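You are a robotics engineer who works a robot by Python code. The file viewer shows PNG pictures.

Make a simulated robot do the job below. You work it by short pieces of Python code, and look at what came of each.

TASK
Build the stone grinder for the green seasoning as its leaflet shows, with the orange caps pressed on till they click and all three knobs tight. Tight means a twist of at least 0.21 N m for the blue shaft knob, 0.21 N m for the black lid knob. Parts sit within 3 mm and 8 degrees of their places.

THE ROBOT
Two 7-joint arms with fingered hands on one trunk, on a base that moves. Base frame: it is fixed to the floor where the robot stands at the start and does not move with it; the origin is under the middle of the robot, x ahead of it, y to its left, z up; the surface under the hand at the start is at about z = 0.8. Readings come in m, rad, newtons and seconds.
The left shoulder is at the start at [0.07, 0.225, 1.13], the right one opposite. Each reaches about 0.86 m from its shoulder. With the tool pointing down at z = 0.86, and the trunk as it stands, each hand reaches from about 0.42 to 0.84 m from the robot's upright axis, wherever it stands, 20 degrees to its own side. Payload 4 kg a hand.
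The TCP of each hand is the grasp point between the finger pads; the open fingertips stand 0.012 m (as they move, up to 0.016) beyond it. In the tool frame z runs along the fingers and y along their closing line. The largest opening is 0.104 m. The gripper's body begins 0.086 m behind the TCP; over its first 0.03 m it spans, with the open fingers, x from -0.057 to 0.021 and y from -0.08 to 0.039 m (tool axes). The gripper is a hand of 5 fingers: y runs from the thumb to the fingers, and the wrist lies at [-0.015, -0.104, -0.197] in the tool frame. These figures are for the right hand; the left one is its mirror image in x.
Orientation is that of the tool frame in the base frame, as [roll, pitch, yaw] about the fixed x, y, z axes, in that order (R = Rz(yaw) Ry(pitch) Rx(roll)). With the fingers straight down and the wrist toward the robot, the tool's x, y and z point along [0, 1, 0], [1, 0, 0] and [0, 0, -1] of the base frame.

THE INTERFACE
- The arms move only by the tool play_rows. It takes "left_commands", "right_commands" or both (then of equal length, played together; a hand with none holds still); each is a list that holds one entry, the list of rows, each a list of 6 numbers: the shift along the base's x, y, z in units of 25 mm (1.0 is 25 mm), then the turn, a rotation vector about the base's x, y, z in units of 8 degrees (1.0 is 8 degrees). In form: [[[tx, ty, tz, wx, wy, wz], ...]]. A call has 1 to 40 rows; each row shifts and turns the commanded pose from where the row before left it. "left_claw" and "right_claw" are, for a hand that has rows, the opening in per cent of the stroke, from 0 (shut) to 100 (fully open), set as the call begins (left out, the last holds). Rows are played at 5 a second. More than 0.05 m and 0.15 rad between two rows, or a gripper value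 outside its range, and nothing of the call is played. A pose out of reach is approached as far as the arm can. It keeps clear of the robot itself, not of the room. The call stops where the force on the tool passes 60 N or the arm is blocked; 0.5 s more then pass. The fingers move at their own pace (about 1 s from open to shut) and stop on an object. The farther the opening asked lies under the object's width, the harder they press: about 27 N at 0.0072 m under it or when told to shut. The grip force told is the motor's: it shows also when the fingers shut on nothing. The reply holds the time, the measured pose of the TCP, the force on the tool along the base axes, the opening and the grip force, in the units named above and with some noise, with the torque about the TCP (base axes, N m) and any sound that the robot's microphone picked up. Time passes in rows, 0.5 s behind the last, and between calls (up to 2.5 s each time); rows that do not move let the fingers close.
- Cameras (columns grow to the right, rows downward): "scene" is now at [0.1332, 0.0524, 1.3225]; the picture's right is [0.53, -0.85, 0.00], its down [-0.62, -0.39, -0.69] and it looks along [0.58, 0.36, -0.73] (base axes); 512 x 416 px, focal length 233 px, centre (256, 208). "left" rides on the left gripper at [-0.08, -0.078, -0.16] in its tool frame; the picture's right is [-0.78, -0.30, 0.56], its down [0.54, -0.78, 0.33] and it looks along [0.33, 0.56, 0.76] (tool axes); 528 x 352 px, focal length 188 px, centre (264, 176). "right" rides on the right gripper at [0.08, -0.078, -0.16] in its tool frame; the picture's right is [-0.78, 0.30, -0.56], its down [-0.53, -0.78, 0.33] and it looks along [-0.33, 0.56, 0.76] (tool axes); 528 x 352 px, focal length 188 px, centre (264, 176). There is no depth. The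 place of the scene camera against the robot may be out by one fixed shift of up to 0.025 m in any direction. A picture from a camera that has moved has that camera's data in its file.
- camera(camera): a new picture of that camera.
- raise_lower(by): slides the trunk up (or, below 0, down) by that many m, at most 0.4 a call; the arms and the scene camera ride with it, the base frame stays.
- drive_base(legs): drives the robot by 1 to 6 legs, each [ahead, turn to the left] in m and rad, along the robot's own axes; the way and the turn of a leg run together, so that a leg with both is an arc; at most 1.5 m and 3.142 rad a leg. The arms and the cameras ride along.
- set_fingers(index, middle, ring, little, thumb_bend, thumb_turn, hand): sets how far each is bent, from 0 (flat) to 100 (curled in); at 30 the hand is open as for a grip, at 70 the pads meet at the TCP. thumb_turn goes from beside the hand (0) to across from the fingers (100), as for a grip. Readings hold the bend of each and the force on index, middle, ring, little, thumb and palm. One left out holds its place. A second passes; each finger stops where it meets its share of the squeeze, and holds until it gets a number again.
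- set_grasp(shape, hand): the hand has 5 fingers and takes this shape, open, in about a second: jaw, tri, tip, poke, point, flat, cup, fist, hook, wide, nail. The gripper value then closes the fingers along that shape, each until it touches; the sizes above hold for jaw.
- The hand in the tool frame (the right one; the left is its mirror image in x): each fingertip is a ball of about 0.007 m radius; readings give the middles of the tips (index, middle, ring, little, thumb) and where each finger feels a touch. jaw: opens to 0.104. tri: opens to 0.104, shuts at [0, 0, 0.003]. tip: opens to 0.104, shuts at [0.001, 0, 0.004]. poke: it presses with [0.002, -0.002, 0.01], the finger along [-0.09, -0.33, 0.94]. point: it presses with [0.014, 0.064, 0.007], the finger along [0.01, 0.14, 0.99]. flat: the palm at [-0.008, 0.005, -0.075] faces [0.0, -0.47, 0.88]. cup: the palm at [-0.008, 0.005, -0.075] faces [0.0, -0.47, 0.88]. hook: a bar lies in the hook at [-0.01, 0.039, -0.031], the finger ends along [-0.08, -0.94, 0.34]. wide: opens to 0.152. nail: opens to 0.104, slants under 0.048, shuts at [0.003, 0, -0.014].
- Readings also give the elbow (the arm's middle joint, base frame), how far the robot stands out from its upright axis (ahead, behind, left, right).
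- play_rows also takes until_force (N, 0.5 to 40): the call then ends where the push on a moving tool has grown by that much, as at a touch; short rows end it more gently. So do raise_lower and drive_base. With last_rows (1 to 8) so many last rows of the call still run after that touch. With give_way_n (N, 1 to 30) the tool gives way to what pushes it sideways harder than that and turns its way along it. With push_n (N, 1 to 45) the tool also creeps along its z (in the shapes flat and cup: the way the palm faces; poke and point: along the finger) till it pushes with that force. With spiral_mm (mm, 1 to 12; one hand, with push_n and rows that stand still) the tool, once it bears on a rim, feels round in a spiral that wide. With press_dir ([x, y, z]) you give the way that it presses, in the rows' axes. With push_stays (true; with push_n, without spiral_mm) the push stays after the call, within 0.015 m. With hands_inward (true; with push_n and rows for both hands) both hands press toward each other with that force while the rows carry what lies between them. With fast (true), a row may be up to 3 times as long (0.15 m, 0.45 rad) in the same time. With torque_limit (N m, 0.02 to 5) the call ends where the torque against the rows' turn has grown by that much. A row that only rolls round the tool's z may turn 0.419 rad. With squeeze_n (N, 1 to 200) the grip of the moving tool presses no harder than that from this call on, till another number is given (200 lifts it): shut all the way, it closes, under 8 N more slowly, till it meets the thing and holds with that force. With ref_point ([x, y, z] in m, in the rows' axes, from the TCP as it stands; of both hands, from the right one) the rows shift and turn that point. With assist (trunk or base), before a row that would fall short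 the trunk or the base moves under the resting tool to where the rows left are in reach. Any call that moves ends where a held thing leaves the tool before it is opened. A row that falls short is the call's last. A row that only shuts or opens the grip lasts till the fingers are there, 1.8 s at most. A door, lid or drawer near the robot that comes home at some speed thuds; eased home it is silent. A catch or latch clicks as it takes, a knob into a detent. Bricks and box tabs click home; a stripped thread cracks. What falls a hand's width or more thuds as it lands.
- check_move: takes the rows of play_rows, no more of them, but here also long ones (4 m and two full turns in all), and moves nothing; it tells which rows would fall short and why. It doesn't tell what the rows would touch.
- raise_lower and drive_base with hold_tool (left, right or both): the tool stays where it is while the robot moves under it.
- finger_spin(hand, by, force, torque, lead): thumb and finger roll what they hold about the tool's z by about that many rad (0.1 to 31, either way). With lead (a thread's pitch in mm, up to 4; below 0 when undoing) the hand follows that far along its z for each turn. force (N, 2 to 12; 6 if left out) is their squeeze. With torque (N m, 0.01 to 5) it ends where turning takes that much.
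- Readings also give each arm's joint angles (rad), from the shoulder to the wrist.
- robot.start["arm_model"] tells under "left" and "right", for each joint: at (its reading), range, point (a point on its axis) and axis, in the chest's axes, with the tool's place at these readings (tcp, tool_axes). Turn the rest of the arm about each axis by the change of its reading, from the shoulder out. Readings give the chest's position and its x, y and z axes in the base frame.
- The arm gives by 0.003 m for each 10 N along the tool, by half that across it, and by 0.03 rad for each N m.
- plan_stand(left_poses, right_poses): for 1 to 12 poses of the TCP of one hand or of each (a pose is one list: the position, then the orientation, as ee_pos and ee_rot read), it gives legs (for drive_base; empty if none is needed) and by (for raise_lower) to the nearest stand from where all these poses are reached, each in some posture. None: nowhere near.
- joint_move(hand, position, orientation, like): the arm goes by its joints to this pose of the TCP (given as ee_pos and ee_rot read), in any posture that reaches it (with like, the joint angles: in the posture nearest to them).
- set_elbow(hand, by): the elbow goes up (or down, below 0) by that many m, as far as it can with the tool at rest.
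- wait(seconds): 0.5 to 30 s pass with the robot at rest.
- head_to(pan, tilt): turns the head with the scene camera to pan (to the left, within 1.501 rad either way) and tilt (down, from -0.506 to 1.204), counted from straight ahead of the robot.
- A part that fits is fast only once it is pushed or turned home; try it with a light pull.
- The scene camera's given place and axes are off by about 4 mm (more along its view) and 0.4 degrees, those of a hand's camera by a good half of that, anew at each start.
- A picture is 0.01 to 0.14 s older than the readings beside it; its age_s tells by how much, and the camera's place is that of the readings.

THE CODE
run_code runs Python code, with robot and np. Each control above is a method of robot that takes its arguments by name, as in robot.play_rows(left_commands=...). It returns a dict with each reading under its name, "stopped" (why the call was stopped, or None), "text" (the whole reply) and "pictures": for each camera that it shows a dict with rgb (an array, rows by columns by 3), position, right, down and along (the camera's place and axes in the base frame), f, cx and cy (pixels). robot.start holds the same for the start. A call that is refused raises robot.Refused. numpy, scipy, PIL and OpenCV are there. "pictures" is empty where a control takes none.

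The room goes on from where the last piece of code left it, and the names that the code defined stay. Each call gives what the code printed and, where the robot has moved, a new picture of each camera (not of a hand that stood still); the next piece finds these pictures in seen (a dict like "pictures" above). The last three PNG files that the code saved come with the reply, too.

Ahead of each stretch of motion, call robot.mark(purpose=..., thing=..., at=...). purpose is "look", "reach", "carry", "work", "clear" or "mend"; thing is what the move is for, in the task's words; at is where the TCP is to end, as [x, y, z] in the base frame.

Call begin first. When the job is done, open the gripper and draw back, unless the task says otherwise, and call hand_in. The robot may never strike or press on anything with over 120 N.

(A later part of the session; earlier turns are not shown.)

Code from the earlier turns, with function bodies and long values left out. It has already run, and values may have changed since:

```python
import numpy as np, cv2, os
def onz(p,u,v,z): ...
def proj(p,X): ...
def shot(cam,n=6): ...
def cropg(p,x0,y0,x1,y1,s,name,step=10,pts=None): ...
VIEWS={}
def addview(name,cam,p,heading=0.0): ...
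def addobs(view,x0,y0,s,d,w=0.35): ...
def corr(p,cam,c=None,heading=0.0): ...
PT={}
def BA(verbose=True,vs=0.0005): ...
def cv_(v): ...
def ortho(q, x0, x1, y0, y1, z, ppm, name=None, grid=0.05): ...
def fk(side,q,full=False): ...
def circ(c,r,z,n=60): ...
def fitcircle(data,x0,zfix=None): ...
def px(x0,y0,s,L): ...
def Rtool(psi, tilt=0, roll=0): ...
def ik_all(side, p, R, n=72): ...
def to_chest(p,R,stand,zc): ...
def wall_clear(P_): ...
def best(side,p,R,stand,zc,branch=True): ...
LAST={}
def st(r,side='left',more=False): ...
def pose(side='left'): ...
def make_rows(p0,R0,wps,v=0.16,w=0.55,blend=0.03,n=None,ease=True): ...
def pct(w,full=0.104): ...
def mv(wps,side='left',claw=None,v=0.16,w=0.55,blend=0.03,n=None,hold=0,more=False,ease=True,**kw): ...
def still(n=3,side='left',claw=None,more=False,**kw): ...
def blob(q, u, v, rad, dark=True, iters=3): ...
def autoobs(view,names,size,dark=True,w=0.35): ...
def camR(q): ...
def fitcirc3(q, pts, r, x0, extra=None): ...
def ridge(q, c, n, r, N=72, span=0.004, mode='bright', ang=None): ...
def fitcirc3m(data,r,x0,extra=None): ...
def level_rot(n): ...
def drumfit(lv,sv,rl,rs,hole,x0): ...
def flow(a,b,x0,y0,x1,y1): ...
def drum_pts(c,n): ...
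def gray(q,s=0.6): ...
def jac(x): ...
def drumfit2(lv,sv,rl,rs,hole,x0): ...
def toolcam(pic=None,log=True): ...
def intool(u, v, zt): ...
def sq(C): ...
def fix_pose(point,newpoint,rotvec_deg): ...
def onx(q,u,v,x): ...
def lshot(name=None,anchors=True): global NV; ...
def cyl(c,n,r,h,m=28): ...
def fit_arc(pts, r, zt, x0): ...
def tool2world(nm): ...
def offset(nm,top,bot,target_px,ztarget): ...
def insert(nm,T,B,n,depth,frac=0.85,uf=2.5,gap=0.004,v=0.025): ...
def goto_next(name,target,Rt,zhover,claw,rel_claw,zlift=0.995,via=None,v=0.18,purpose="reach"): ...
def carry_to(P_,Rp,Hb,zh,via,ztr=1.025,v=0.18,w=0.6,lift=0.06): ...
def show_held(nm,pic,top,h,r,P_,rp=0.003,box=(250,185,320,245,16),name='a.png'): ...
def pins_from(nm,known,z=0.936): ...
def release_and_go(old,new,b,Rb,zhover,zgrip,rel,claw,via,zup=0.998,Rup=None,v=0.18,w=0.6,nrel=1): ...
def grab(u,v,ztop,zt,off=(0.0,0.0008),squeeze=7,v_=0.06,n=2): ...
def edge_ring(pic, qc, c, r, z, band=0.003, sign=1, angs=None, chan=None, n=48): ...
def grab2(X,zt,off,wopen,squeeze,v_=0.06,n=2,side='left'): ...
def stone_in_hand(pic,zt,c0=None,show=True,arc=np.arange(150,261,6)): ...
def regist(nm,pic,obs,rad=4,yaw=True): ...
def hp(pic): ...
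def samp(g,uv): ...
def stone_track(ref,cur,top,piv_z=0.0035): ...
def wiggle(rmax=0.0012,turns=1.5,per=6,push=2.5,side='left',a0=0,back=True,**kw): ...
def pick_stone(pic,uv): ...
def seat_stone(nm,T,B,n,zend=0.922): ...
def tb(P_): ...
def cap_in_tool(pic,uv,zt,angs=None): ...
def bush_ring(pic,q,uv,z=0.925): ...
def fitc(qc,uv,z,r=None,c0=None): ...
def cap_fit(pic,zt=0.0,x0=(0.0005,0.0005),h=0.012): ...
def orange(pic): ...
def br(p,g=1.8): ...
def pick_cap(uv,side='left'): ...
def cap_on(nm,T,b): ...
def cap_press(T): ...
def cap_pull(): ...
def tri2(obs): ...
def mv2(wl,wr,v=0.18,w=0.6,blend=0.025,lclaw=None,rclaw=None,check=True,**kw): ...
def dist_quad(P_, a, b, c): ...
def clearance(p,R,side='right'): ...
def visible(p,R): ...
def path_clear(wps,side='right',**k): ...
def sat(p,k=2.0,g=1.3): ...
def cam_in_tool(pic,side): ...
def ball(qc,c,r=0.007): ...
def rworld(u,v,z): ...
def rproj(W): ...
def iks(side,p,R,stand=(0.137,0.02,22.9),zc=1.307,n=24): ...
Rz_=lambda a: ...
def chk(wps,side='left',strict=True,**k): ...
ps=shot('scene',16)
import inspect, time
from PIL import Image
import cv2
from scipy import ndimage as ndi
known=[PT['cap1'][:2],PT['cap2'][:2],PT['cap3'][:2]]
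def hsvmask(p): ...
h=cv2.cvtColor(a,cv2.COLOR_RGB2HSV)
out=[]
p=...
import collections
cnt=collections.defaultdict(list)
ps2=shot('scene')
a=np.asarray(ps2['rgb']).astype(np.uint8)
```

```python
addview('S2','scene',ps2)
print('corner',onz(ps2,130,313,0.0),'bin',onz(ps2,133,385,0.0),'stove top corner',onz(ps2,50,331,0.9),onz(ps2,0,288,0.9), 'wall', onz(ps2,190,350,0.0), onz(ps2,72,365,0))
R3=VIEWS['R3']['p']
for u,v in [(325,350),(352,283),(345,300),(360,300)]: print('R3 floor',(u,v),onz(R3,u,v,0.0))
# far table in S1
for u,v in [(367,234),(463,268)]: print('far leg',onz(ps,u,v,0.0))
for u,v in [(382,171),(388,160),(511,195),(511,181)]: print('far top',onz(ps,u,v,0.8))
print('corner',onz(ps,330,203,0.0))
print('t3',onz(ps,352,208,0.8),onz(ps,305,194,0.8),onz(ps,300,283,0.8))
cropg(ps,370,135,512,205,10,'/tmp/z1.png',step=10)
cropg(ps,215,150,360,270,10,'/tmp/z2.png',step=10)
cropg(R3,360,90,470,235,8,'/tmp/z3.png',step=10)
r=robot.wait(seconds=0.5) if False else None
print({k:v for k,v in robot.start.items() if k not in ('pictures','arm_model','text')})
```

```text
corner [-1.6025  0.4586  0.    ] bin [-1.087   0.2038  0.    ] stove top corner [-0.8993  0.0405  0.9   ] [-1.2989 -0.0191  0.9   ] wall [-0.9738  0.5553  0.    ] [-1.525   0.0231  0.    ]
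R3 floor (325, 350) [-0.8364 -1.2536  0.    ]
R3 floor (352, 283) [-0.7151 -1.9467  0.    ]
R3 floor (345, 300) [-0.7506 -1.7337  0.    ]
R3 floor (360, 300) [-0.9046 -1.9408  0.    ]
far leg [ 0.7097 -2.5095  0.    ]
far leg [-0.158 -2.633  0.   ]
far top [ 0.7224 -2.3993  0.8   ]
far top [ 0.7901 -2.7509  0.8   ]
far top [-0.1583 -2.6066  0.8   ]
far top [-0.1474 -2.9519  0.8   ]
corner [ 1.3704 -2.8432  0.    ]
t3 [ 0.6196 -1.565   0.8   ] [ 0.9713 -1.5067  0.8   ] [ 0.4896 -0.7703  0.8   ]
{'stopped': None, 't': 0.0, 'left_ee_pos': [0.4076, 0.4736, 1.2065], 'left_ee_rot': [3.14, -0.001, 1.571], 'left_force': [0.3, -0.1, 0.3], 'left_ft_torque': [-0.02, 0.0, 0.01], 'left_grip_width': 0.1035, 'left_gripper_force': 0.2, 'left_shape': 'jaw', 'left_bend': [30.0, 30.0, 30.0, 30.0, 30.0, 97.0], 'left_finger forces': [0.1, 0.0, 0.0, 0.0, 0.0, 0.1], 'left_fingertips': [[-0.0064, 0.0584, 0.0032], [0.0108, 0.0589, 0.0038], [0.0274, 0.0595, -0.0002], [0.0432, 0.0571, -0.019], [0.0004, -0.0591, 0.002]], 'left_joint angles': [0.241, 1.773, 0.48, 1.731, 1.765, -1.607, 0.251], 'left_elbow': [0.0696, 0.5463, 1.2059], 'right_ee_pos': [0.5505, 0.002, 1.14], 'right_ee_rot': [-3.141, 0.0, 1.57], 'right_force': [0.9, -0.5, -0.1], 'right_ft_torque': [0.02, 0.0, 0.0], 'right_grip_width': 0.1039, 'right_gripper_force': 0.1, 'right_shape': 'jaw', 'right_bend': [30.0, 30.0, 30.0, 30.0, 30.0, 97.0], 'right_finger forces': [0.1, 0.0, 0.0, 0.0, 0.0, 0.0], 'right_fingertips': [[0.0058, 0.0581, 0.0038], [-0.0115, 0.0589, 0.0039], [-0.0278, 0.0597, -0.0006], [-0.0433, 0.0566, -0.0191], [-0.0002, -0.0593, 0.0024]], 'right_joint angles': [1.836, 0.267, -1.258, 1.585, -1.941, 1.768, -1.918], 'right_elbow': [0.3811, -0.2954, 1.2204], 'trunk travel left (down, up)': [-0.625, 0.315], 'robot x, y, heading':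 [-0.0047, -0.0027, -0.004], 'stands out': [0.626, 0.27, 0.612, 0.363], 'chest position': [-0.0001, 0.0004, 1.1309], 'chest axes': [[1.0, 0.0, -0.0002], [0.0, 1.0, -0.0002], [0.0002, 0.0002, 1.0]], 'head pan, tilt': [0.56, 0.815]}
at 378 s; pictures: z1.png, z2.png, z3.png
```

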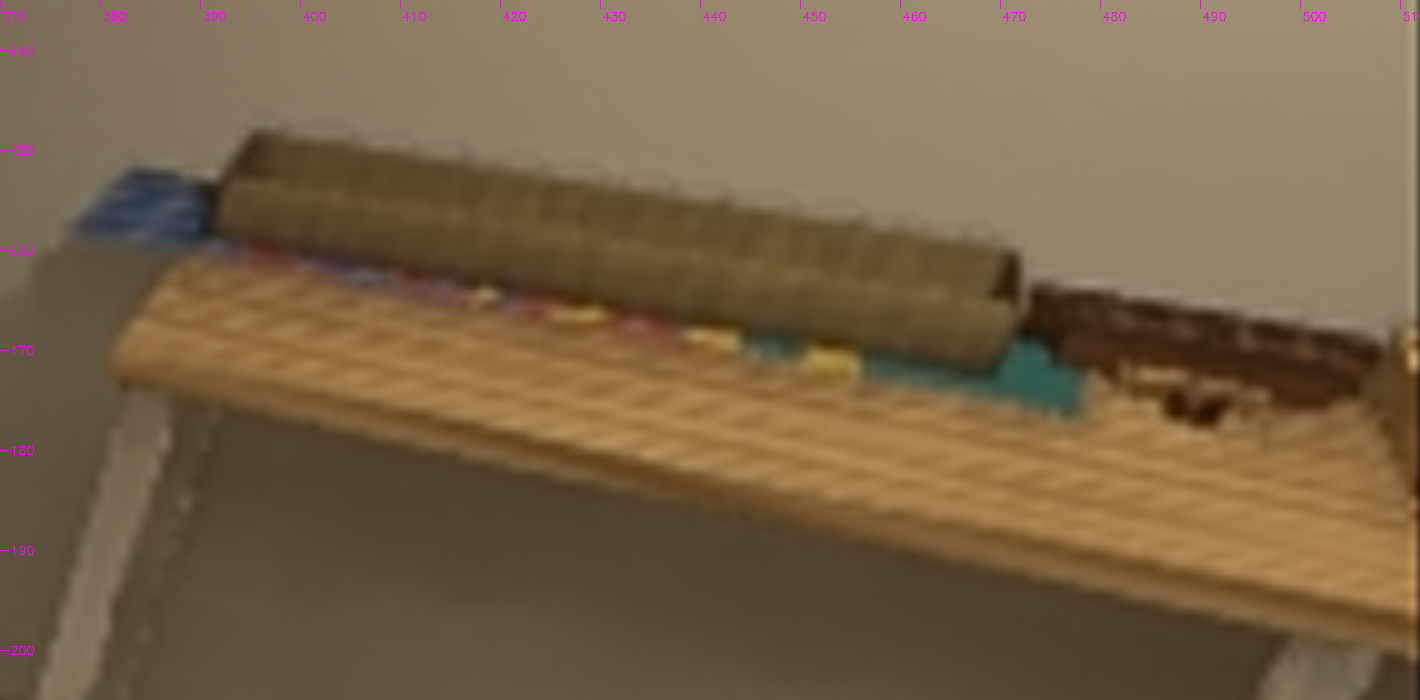

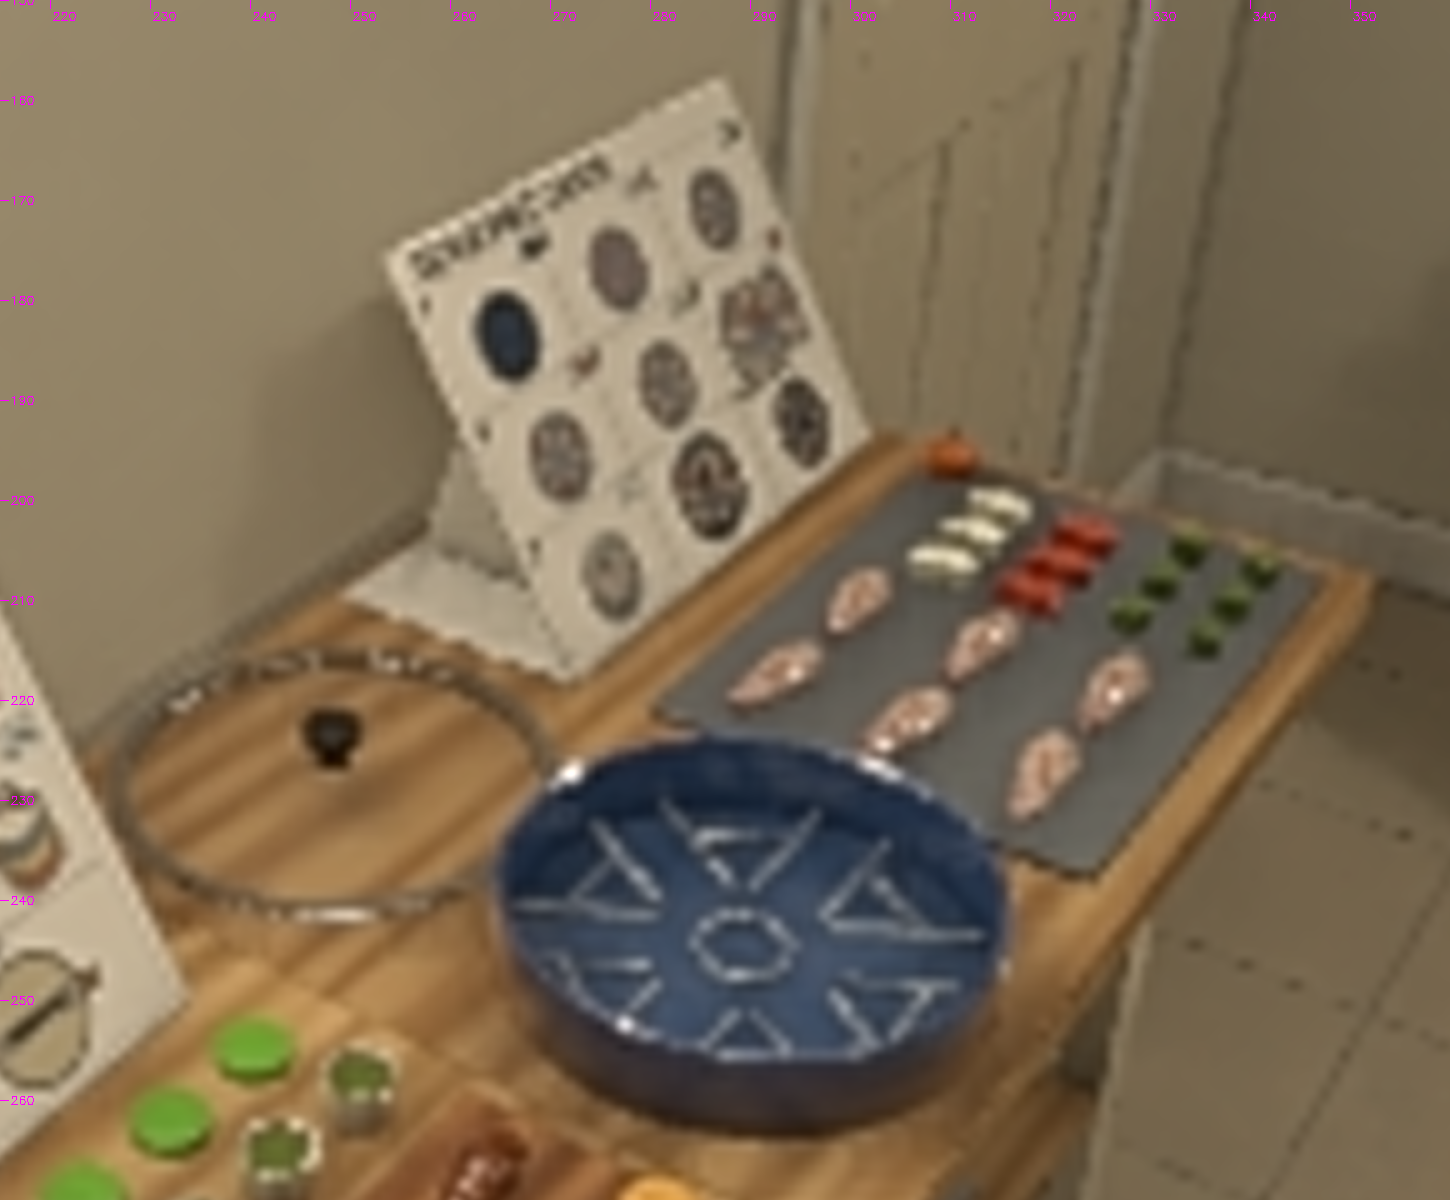

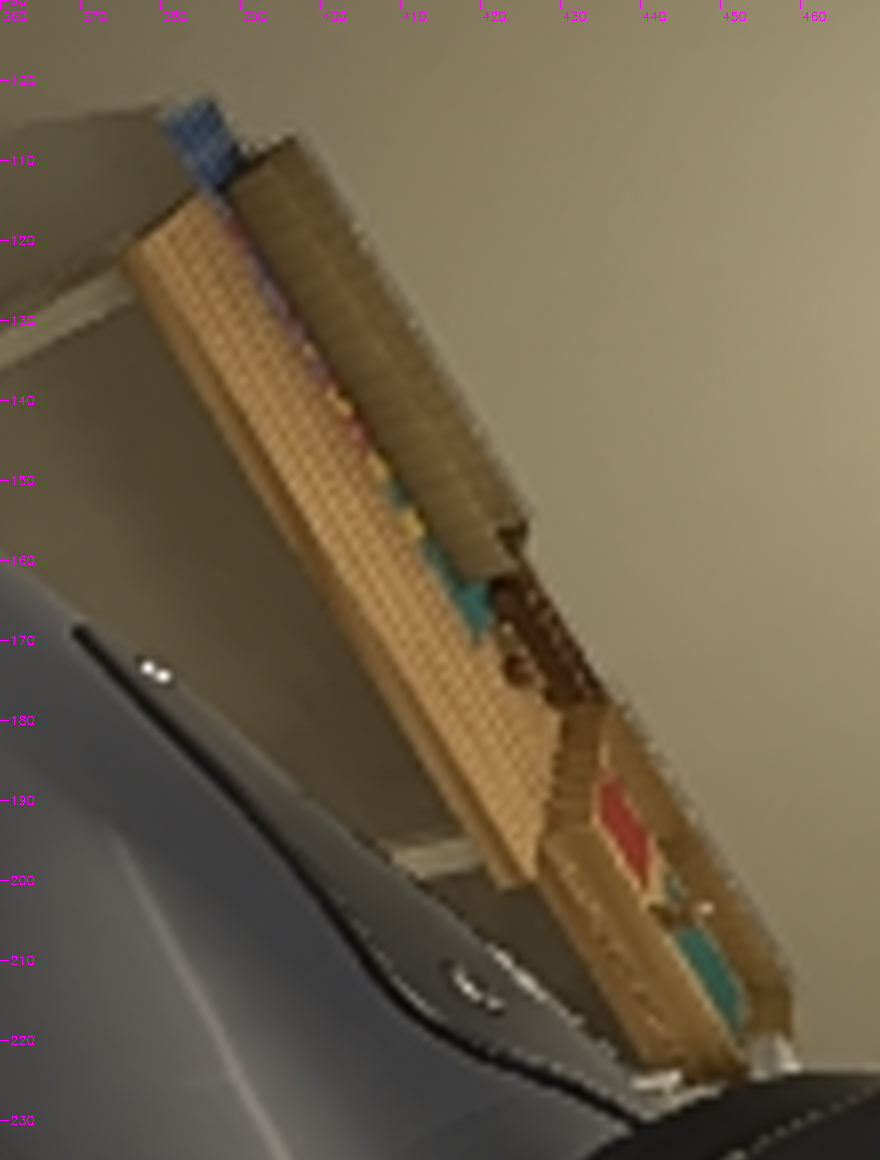

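```python
import types
fs=[k for k,v in globals().items() if isinstance(v,types.FunctionType) and not k.startswith('_')]
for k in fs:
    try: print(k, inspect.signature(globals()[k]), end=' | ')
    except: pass
print()
print(type(LAST), list(LAST.keys()) if isinstance(LAST,dict) else '')
for s in ['left','right']:
    print(s,[ (np.round(j['range'],2).tolist()) for j in robot.start['arm_model'][s]['joints']] if 'joints' in robot.start['arm_model'][s] else robot.start['arm_model'][s].keys())
```

```text
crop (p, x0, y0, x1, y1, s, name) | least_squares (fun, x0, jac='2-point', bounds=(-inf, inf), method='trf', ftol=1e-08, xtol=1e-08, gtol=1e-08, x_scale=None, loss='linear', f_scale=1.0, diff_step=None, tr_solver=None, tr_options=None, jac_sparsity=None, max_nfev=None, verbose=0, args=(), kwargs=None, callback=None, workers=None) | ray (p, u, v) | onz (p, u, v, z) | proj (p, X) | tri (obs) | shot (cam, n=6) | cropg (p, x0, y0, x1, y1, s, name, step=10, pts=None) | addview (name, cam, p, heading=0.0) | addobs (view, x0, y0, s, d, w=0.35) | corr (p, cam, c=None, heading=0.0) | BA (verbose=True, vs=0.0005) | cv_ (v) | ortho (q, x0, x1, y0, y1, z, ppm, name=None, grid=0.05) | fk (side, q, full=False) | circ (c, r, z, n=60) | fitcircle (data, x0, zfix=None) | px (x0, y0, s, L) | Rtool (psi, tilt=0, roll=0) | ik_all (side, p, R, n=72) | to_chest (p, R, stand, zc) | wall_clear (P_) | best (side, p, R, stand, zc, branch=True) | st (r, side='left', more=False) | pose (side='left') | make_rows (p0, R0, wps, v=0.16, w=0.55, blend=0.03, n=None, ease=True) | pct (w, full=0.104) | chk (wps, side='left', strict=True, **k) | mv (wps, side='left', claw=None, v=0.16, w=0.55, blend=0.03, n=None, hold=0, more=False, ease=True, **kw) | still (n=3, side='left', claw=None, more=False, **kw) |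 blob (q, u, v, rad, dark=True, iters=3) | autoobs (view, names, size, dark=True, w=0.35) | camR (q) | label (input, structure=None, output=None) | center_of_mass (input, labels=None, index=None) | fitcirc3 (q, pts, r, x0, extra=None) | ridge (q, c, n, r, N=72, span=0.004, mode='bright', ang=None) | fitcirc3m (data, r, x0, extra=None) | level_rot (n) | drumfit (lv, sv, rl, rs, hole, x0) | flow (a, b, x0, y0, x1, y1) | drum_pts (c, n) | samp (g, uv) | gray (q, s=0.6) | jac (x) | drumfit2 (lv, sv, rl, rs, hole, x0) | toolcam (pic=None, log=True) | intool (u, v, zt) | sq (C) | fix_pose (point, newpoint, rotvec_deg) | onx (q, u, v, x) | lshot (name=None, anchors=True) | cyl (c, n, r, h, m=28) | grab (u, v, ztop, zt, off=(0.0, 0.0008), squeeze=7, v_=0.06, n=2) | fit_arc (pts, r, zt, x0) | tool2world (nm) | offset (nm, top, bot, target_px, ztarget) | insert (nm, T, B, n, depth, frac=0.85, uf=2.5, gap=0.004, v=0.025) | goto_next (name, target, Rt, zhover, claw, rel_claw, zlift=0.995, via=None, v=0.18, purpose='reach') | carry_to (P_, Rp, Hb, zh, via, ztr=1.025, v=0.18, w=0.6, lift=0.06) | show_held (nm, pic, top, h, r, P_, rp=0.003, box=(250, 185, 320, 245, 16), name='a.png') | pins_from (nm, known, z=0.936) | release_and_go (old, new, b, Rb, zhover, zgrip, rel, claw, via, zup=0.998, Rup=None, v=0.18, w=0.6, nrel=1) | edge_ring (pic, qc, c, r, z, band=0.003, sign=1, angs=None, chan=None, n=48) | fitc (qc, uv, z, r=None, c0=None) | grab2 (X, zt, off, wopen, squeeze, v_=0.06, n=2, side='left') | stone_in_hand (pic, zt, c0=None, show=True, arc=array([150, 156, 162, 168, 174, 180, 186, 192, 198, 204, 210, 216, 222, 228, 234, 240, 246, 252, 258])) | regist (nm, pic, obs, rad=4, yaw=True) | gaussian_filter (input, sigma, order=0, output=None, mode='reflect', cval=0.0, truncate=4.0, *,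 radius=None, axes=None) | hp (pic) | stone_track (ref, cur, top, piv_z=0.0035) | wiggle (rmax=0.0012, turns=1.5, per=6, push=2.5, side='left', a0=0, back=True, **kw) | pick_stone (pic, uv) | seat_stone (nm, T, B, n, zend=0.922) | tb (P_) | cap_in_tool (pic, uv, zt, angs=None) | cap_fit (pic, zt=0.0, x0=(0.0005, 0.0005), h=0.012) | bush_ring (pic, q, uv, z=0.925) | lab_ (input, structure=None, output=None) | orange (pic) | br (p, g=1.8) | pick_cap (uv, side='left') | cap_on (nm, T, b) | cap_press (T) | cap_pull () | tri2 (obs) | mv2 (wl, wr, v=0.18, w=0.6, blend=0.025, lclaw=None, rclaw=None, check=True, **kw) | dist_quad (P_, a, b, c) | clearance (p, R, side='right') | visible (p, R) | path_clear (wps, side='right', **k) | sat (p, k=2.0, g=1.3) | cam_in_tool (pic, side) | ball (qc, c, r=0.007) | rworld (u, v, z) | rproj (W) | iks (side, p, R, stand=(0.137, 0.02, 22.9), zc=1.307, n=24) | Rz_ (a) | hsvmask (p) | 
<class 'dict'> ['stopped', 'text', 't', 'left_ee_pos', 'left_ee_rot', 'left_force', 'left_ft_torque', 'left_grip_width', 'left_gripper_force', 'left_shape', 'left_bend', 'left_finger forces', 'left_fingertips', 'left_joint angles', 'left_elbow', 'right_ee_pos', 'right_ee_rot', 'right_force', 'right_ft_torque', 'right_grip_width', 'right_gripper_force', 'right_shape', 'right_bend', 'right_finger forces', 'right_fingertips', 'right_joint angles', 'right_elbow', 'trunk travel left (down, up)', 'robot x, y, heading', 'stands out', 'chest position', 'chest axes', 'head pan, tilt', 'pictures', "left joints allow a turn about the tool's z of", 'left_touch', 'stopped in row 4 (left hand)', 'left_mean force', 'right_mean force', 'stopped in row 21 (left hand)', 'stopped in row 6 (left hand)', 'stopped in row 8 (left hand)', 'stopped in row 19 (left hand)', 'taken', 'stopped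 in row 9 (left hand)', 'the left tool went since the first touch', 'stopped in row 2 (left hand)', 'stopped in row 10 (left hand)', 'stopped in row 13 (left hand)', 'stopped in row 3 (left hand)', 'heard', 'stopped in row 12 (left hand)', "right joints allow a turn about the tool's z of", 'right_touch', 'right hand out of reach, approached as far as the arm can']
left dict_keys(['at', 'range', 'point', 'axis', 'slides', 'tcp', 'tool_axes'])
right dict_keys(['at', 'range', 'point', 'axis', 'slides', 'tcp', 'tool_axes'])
at 378 s; pictures: none, as the robot has not moved
```

```python
am=robot.start['arm_model']
print(np.round(am['right']['range'],2).tolist()); print(np.round(am['left']['range'],2).tolist())
qR=np.array(LAST['right_joint angles']); qL=np.array(LAST['left_joint angles'])
print(qR,qL,LAST['chest position'],LAST['chest axes'],LAST['robot x, y, heading'],LAST['stands out'])
o=fk('right',qR,full=True); print(type(o),len(o)); 
for x in o: print(np.round(np.array(x),3))
```

```text
[[-1.15, 2.97], [-0.4, 2.57], [-2.57, 2.57], [0.03, 2.51], [-2.86, 2.86], [-2.01, 2.01], [-3.0, 3.0]]
[[-1.15, 2.97], [-0.4, 2.57], [-2.57, 2.57], [0.03, 2.51], [-2.86, 2.86], [-2.01, 2.01], [-3.0, 3.0]]
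[ 0.002  0.372 -0.044  1.677 -2.854  0.773 -3.014] [ 0.74   1.726 -1.009  2.103  1.957 -0.733 -0.686] [0.0016, -0.0638, 1.43] [[0.7574, 0.6529, -0.0001], [-0.6529, 0.7574, -0.0001], [0.0, 0.0001, 1.0]] [0.0012, -0.0644, 0.713] [0.592, 0.27, 0.62, 0.407]
<class 'tuple'> 4
[ 0.549 -0.311 -0.466]
[[ 0.008  0.971  0.238]
 [ 1.    -0.011  0.011]
 [ 0.014  0.238 -0.971]]
[[ 0.07  -0.155  0.   ]
 [ 0.07  -0.225 -0.   ]
 [ 0.07  -0.261 -0.092]
 [ 0.09  -0.344 -0.308]
 [ 0.191 -0.344 -0.318]
 [ 0.401 -0.327 -0.3  ]
 [ 0.443 -0.327 -0.335]]
[[ 0.    -1.    -0.   ]
 [-1.     0.    -0.002]
 [ 0.002 -0.363 -0.932]
 [ 0.043 -0.931  0.363]
 [ 0.993  0.079  0.085]
 [-0.072  0.994 -0.085]
 [ 0.775  0.002 -0.632]]
at 378 s; pictures: none, as the robot has not moved
```

```python
def chestT():
    c=np.array(LAST['chest position']); A=np.array(LAST['chest axes']).T
    return c,A
c,A=chestT()
tgt_rel=np.array([0.42,-0.36,-0.08])
hd=np.degrees(LAST['robot x, y, heading'][2])
for psi in [0,20,40]:
    pw=c+A@tgt_rel; Rw=Rtool(psi+hd)
    sols=ik_all('right',tgt_rel,A.T@Rw)
    print(psi,type(sols),len(sols))
    if len(sols): 
        print(sols[0])
        break
```

```text
0 <class 'list'> 56
(array([ 0.1497,  2.5515, -0.2994,  2.2555,  2.0914, -0.3865,  0.4422]), array([ 0.0483, -0.4138,  0.2707]), np.float64(0.014176570338503058))
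at 378 s; pictures: none, as the robot has not moved
```

```python
lo=np.array(am['right']['range'])[:,0]; hi=np.array(am['right']['range'])[:,1]
def simpath(side,q0,q1,n=12,show=True):
    c,A=chestT(); out=[]
    for t in np.linspace(0,1,n):
        q=q0+(q1-q0)*t; p,R,P,_=fk(side,q,full=True)
        out.append((c+A@p,A@R,c+A@P[3],c+A@P[5]))
        if show: print(np.round(out[-1][0],3),'z-axis',np.round((A@R)[:,2],2),'elbow',np.round(out[-1][2],2),'wrist',np.round(out[-1][3],2))
    return out
for psi in [0,25,50]:
    Rw=Rtool(psi+hd); sols=ik_all('right',tgt_rel,A.T@Rw)
    L=[]
    for q,e,m in sols:
        L.append((np.abs(q-qR).max(),min((q-lo).min(),(hi-q).min()),q,e))
    L.sort(key=lambda x:x[0])
    print('psi',psi)
    for l in L[:30:3]: print('  ',round(l[0],2),round(l[1],2),np.round(l[2],2),np.round(l[3],2))
```

```text
psi 0
   1.02 0.26 [ 0.52  1.27  0.09  2.26 -1.83  1.73 -2.51] [ 0.14 -0.54 -0.07]
   1.09 0.26 [ 0.47  1.42  0.06  2.26 -1.76  1.58 -2.48] [ 0.11 -0.55 -0.03]
   1.19 0.04 [ 0.59  1.04  0.16  2.26 -1.95  1.96 -2.59] [ 0.18 -0.51 -0.13]
   1.43 0.26 [ 0.39  1.8  -0.07  2.26 -1.6   1.17 -2.43] [ 0.06 -0.55  0.08]
   1.58 0.26 [ 0.34  1.95 -0.11  2.26 -1.54  1.01 -2.43] [ 0.05 -0.53  0.12]
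   1.81 0.26 [ 0.28  2.18 -0.18  2.26 -1.42  0.77 -2.46] [ 0.04 -0.5   0.18]
   2.03 0.16 [ 0.2   2.4  -0.25  2.26 -1.25  0.53 -2.55] [ 0.04 -0.45  0.24]
   2.18 0.01 [ 0.15  2.55 -0.3   2.26 -1.05  0.39 -2.7 ] [ 0.05 -0.41  0.27]
   2.78 0.14 [ 2.79 -0.27  2.34  2.26 -1.71 -0.79 -1.71] [ 0.2  -0.15  0.3 ]
   2.94 0.03 [ 2.94 -0.09  2.49  2.26 -1.87 -0.55 -1.63] [ 0.15 -0.21  0.32]
psi 25
   1.25 0.0 [ 0.42  1.25  0.21  2.13 -1.6   1.63 -3.  ] [ 0.13 -0.54 -0.08]
   2.33 0.03 [ 2.33 -0.37  1.91  2.13 -1.6  -1.51 -2.09] [ 0.3  -0.12  0.21]
   2.48 0.09 [ 2.48 -0.31  2.05  2.13 -1.68 -1.36 -2.08] [ 0.27 -0.14  0.25]
   2.67 0.21 [ 2.67 -0.19  2.23  2.13 -1.81 -1.12 -2.03] [ 0.23 -0.18  0.29]
   2.83 0.13 [ 2.84 -0.04  2.39  2.13 -1.97 -0.9  -1.95] [ 0.18 -0.23  0.31]
   4.15 0.24 [ 2.73 -0.14  2.29  2.13  1.28  1.05  1.13] [ 0.21 -0.19  0.3 ]
   4.21 0.13 [ 2.84 -0.04  2.39  2.13  1.17  0.9   1.2 ] [ 0.18 -0.23  0.31]
   4.25 0.08 [2.89 0.01 2.44 2.13 1.11 0.83 1.24] [ 0.17 -0.24  0.32]
   4.31 0.04 [2.93 0.07 2.48 2.13 1.03 0.76 1.29] [ 0.15 -0.26  0.32]
   4.36 0.3 [ 0.46  1.18  0.21  2.13  1.5  -1.71  0.14] [ 0.14 -0.53 -0.1 ]
psi 50
   2.38 0.17 [ 2.38 -0.23  2.    1.97 -1.8  -1.61 -2.37] [ 0.3  -0.17  0.23]
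   2.5 0.24 [ 2.5  -0.16  2.13  1.97 -1.89 -1.47 -2.33] [ 0.27 -0.19  0.26]
   2.6 0.1 [ 2.17 -0.3   1.8   1.97 -1.67 -1.83 -2.4 ] [ 0.34 -0.15  0.18]
   2.68 0.09 [ 2.1  -0.31  1.72  1.97 -1.63 -1.9  -2.41] [ 0.35 -0.14  0.16]
   2.77 0.16 [ 2.77  0.06  2.41  1.97 -2.17 -1.13 -2.16] [ 0.2  -0.26  0.3 ]
   2.9 0.02 [ 2.91  0.23  2.54  1.97 -2.39 -0.96 -1.99] [ 0.16 -0.31  0.31]
   4.0 0.16 [2.77 0.06 2.41 1.97 0.97 1.13 0.99] [ 0.2  -0.26  0.3 ]
   4.05 0.28 [ 2.56 -0.13  2.19  1.97  1.2   1.39  0.84] [ 0.26 -0.2   0.27]
   4.15 0.2 [ 2.44 -0.2   2.07  1.97  1.3   1.54  0.79] [ 0.29 -0.18  0.24]
   4.24 0.14 [ 2.31 -0.26  1.94  1.97  1.38  1.68  0.76] [ 0.31 -0.16  0.21]
at 378 s; pictures: none, as the robot has not moved
```

```python
Rw=Rtool(0+hd); sols=ik_all('right',tgt_rel,A.T@Rw)
qT=min([s[0] for s in sols],key=lambda q:np.abs(q-np.array([0.47,1.42,0.06,2.26,-1.76,1.58,-2.48])).max())
print(qT, c+A@tgt_rel)
_=simpath('right',qR,qT)
from scipy.spatial.transform import Rotation as Rot
print(Rot.from_matrix(Rw).as_euler('xyz'))
```

```text
[ 0.4715  1.4177  0.0579  2.2555 -1.7618  1.5753 -2.4762] [ 0.5548 -0.0623  1.35  ]
[0.62  0.059 0.964] z-axis [ 0.17  0.16 -0.97] elbow [ 0.29 -0.27  1.12] wrist [ 0.52 -0.05  1.13]
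[0.643 0.053 1.007] z-axis [ 0.16  0.2  -0.97] elbow [ 0.32 -0.28  1.14] wrist [ 0.54 -0.06  1.17]
[0.658 0.047 1.052] z-axis [ 0.15  0.23 -0.96] elbow [ 0.35 -0.29  1.15] wrist [ 0.56 -0.07  1.21]
[0.667 0.04  1.097] z-axis [ 0.13  0.25 -0.96] elbow [ 0.37 -0.31  1.17] wrist [ 0.57 -0.08  1.26]
[0.669 0.034 1.141] z-axis [ 0.11  0.26 -0.96] elbow [ 0.39 -0.32  1.2 ] wrist [ 0.58 -0.09  1.3 ]
[0.665 0.026 1.182] z-axis [ 0.09  0.26 -0.96] elbow [ 0.41 -0.33  1.22] wrist [ 0.58 -0.1   1.35]
[0.655 0.017 1.221] z-axis [ 0.07  0.25 -0.97] elbow [ 0.43 -0.35  1.25] wrist [ 0.57 -0.11  1.39]
[0.641 0.006 1.255] z-axis [ 0.05  0.23 -0.97] elbow [ 0.44 -0.36  1.28] wrist [ 0.56 -0.12  1.43]
[ 0.623 -0.008  1.286] z-axis [ 0.04  0.19 -0.98] elbow [ 0.45 -0.37  1.31] wrist [ 0.55 -0.12  1.46]
[ 0.602 -0.023  1.311] z-axis [ 0.02  0.14 -0.99] elbow [ 0.45 -0.39  1.34] wrist [ 0.53 -0.13  1.49]
[ 0.579 -0.042  1.333] z-axis [ 0.01  0.07 -1.  ] elbow [ 0.45 -0.4   1.37] wrist [ 0.51 -0.14  1.52]
[ 0.555 -0.062  1.35 ] z-axis [ 0. -0. -1.] elbow [ 0.44 -0.41  1.4 ] wrist [ 0.49 -0.14  1.55]
[3.1416 0.     2.2838]
at 378 s; pictures: none, as the robot has not moved
```

```python
pw=c+A@tgt_rel
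robot.mark(purpose="clear", thing="right hand, after setting down the black lid knob", at=[float(x) for x in pw])
r=robot.joint_move(hand='right',position=[float(x) for x in pw],orientation=[float(x) for x in Rot.from_matrix(Rw).as_euler('xyz')],like=[float(x) for x in qT])
st(r,'right'); print(r['right_joint angles'], r['stopped'])
assert r['stopped'] is None and r['right_ee_pos'][2]>1.25
robot.mark(purpose="look", thing="fourth orange cap", at=[0.28,-0.51,1.18])
r=robot.drive_base(legs=[[0.0,-2.45]])
st(r,'left'); print(r['robot x, y, heading'],r['stopped'])
r=robot.head_to(pan=-0.75,tilt=0.5)
ps3=shot('scene'); addview('S3','scene',ps3)
Image.fromarray(np.asarray(ps3['rgb']).astype(np.uint8)).resize((1536,1248),Image.LANCZOS).save('/tmp/s3big.png')
```

```text
t 380.3 stop None pos [0.5542, -0.0616, 1.3505] rot [-3.141, 0.002, 2.286] F [-0.4, 0.5, -0.6] T [0.01, -0.01, 0.0] w 0.0438 gf 0.0 ff [0.1, 0.1, 0.0, 0.0, 0.0, 0.1]
[0.463, 1.443, 0.052, 2.258, -1.749, 1.55, -2.471] None
t 386.4 stop None pos [0.3018, -0.5045, 1.1791] rot [3.137, 0.009, -1.024] F [-0.3, 0.7, 0.2] T [-0.01, -0.01, 0.01] w 0.0327 gf 0.0 ff [0.0, 0.1, 0.0, 0.1, 0.0, 0.0]
[0.0043, -0.0678, -1.724] None
at 389 s; pictures: scene, right, left, s3big.png
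```

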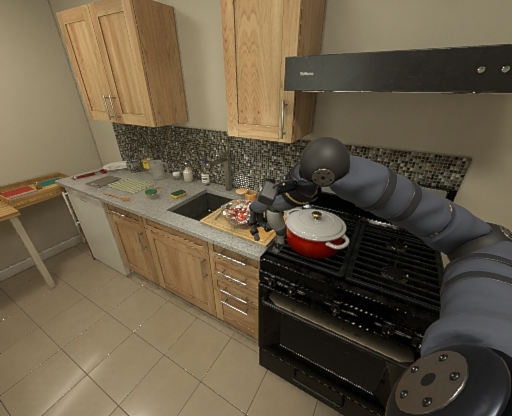

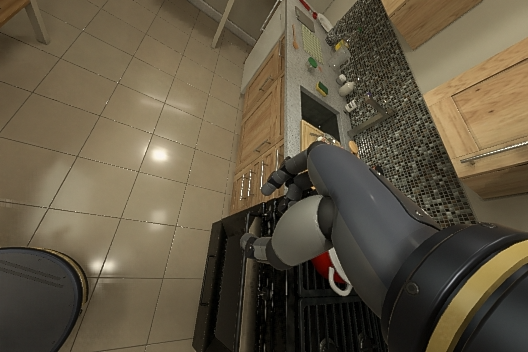

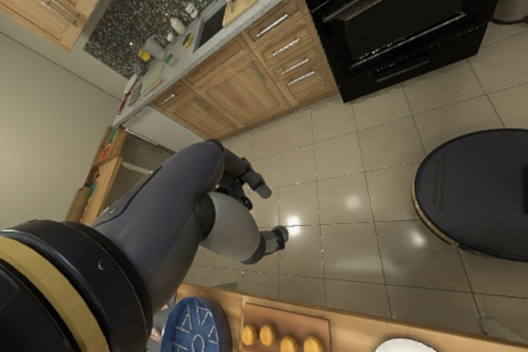

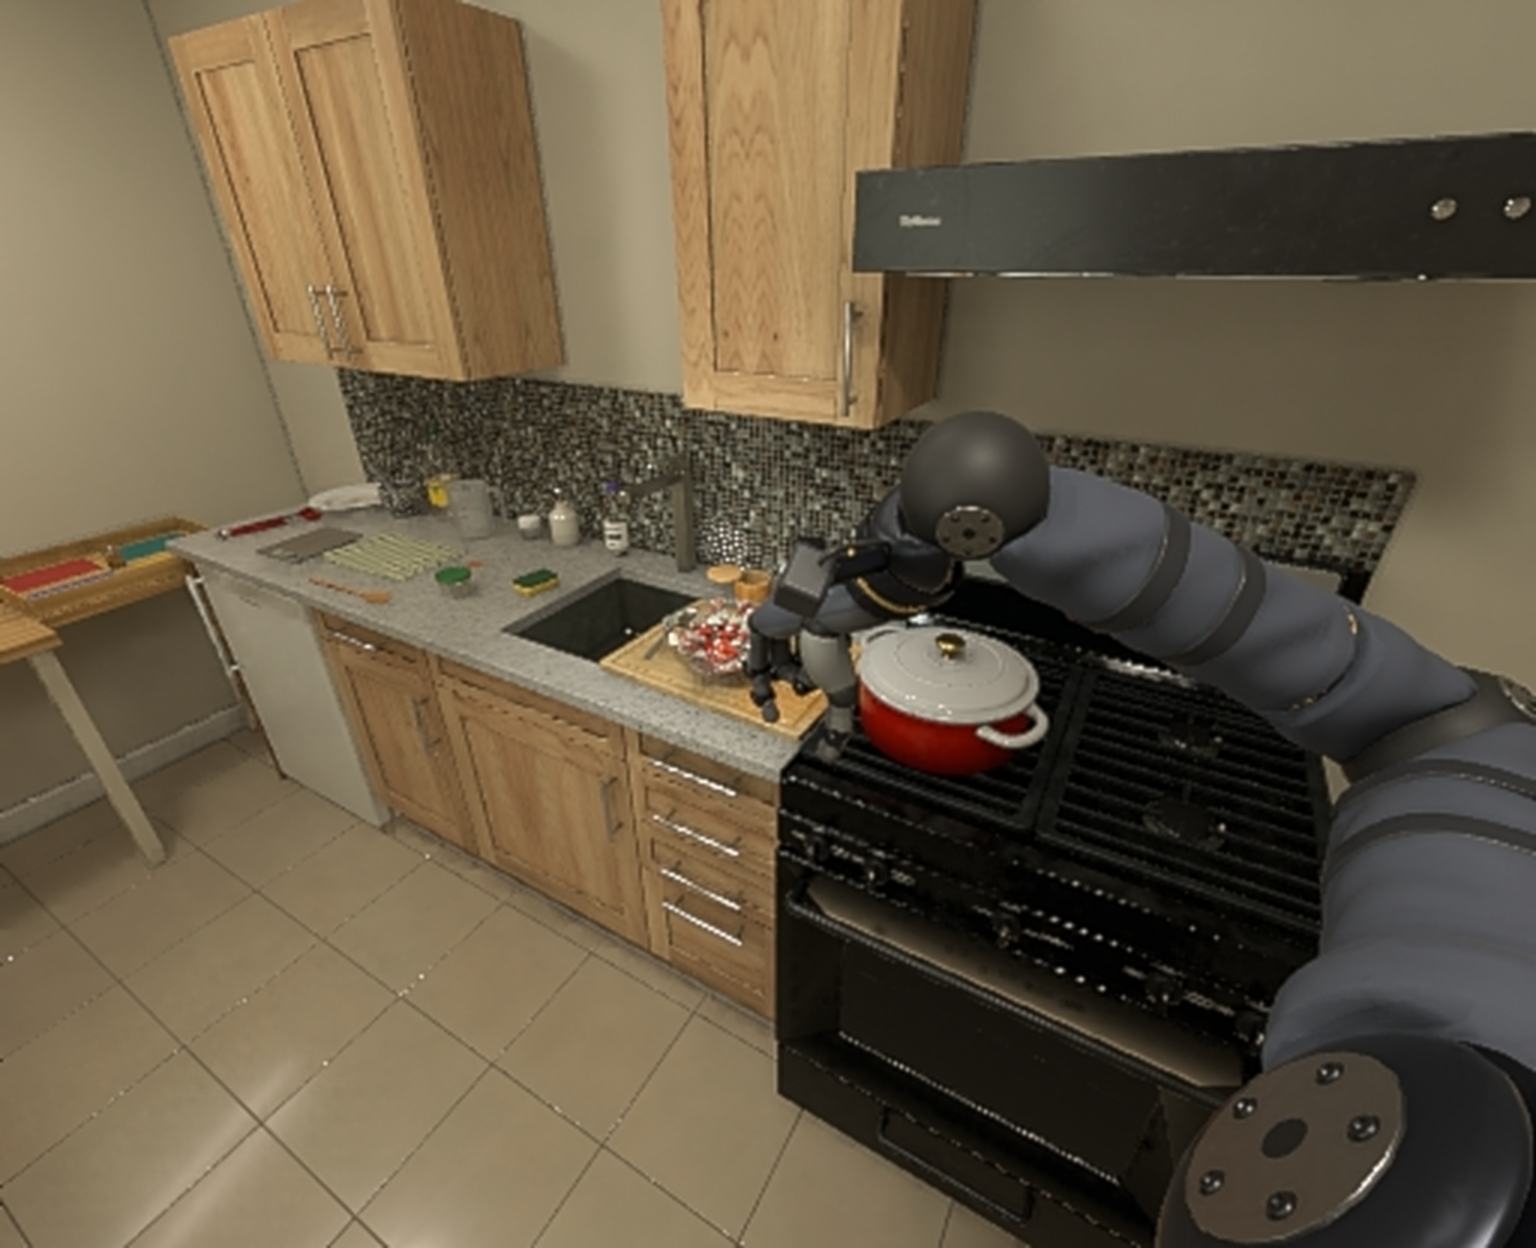

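```python
pr=shot('right',10); pl=shot('left',10); ps3=shot('scene',12)
addview('R7','right',pr); addview('Lk','left',pl)
cropg(ps3,95,150,215,215,12,'/tmp/z1.png',step=10)
cropg(pr,285,20,365,130,12,'/tmp/z2.png',step=10)
cropg(pl,115,0,235,105,10,'/tmp/z3.png',step=10)
print(onz(ps3,158.5,188.3,0.906))
```

```text
[-0.9544 -1.8565  0.906 ]
at 389 s; pictures: z1.png, z2.png, z3.png
```

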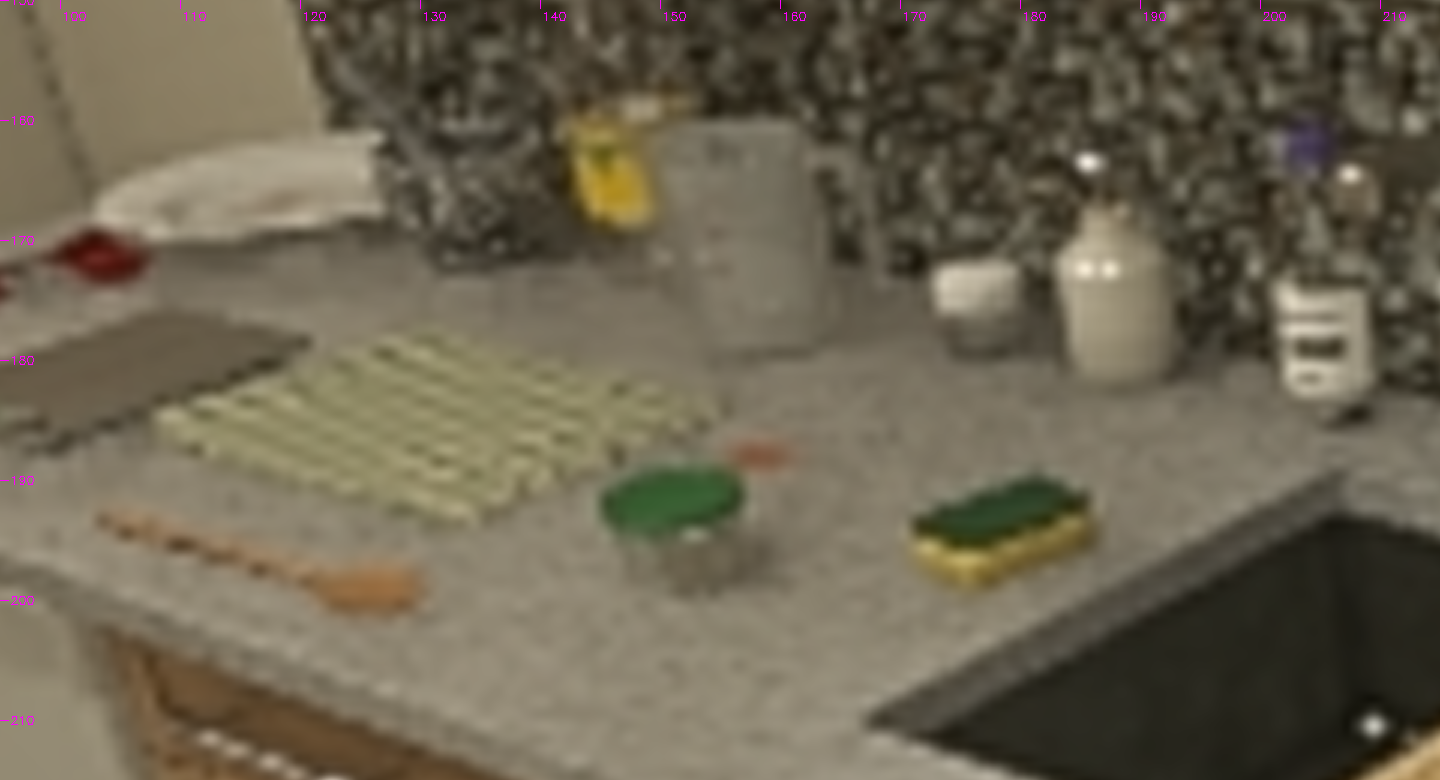

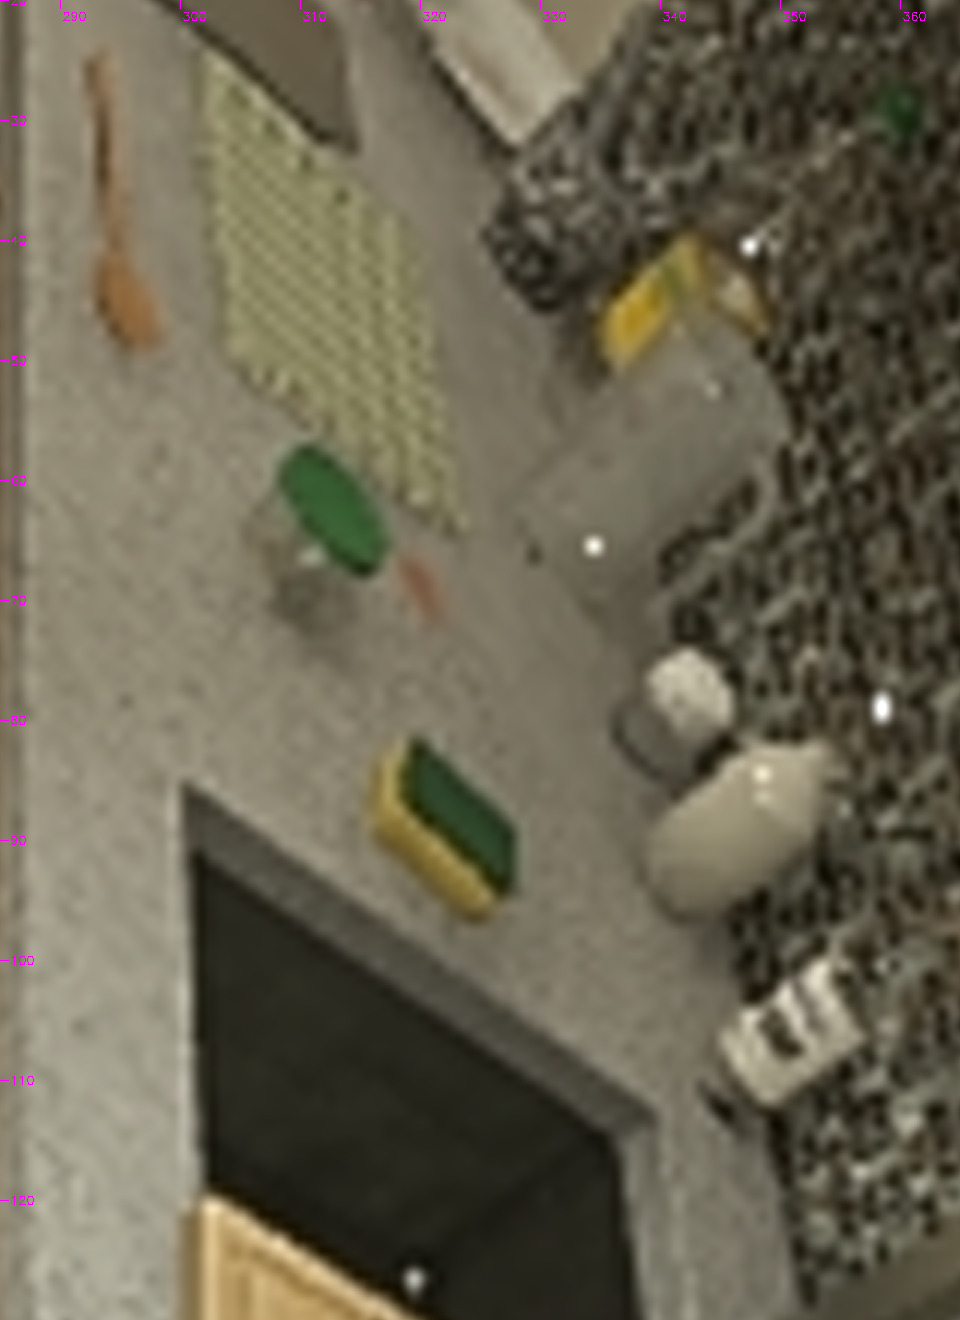

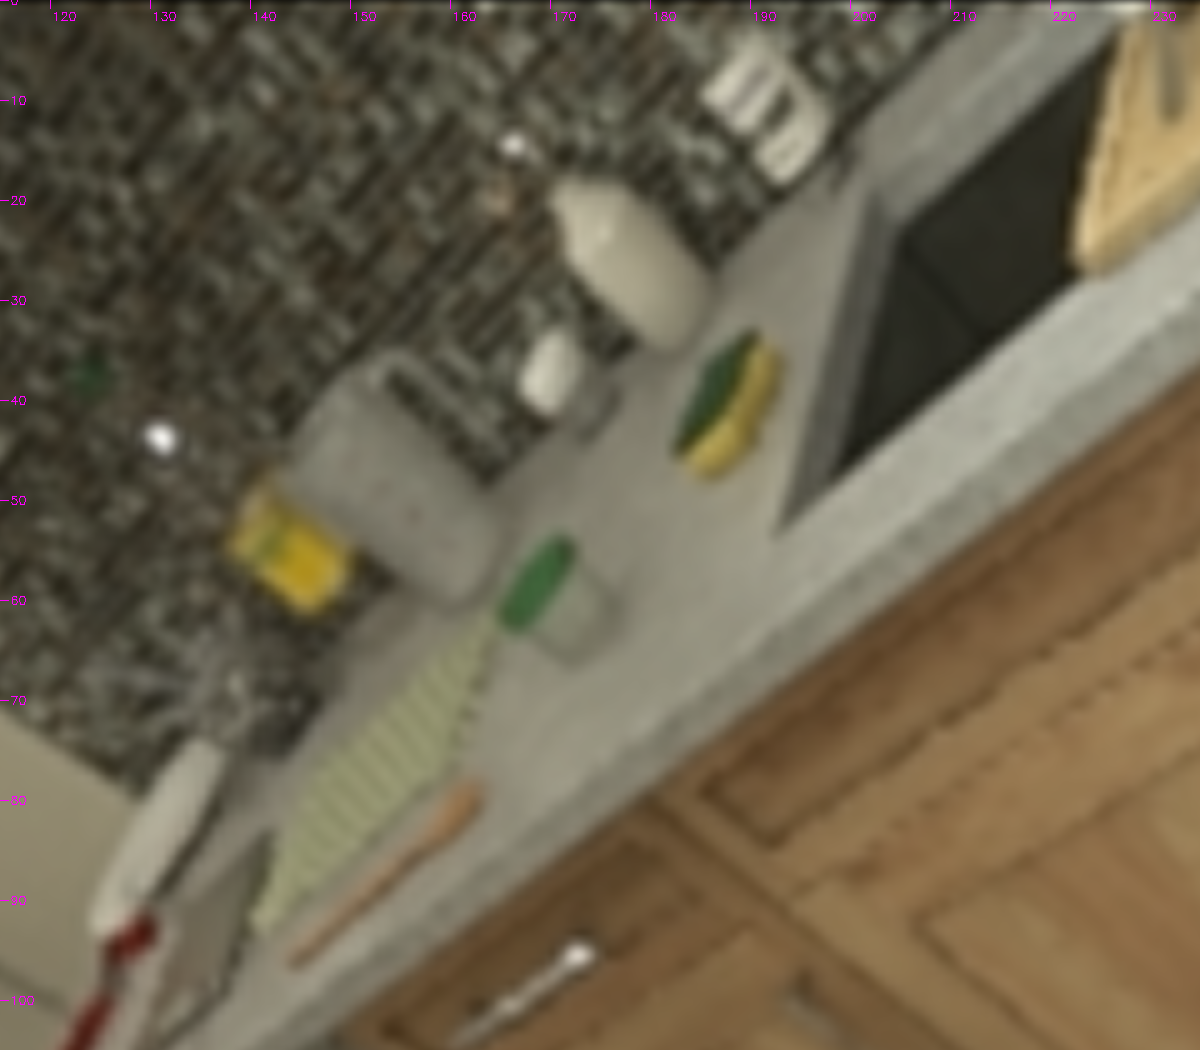

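```python
cropg(ps3,190,170,320,265,11,'/tmp/z1.png',step=10)
cropg(ps3,0,150,120,240,11,'/tmp/z2.png',step=10)
Image.fromarray(np.asarray(pr['rgb']).astype(np.uint8)).resize((528*3,352*3),Image.LANCZOS).save('/tmp/z3.png')
```

```text
at 389 s; pictures: z1.png, z2.png, z3.png
```

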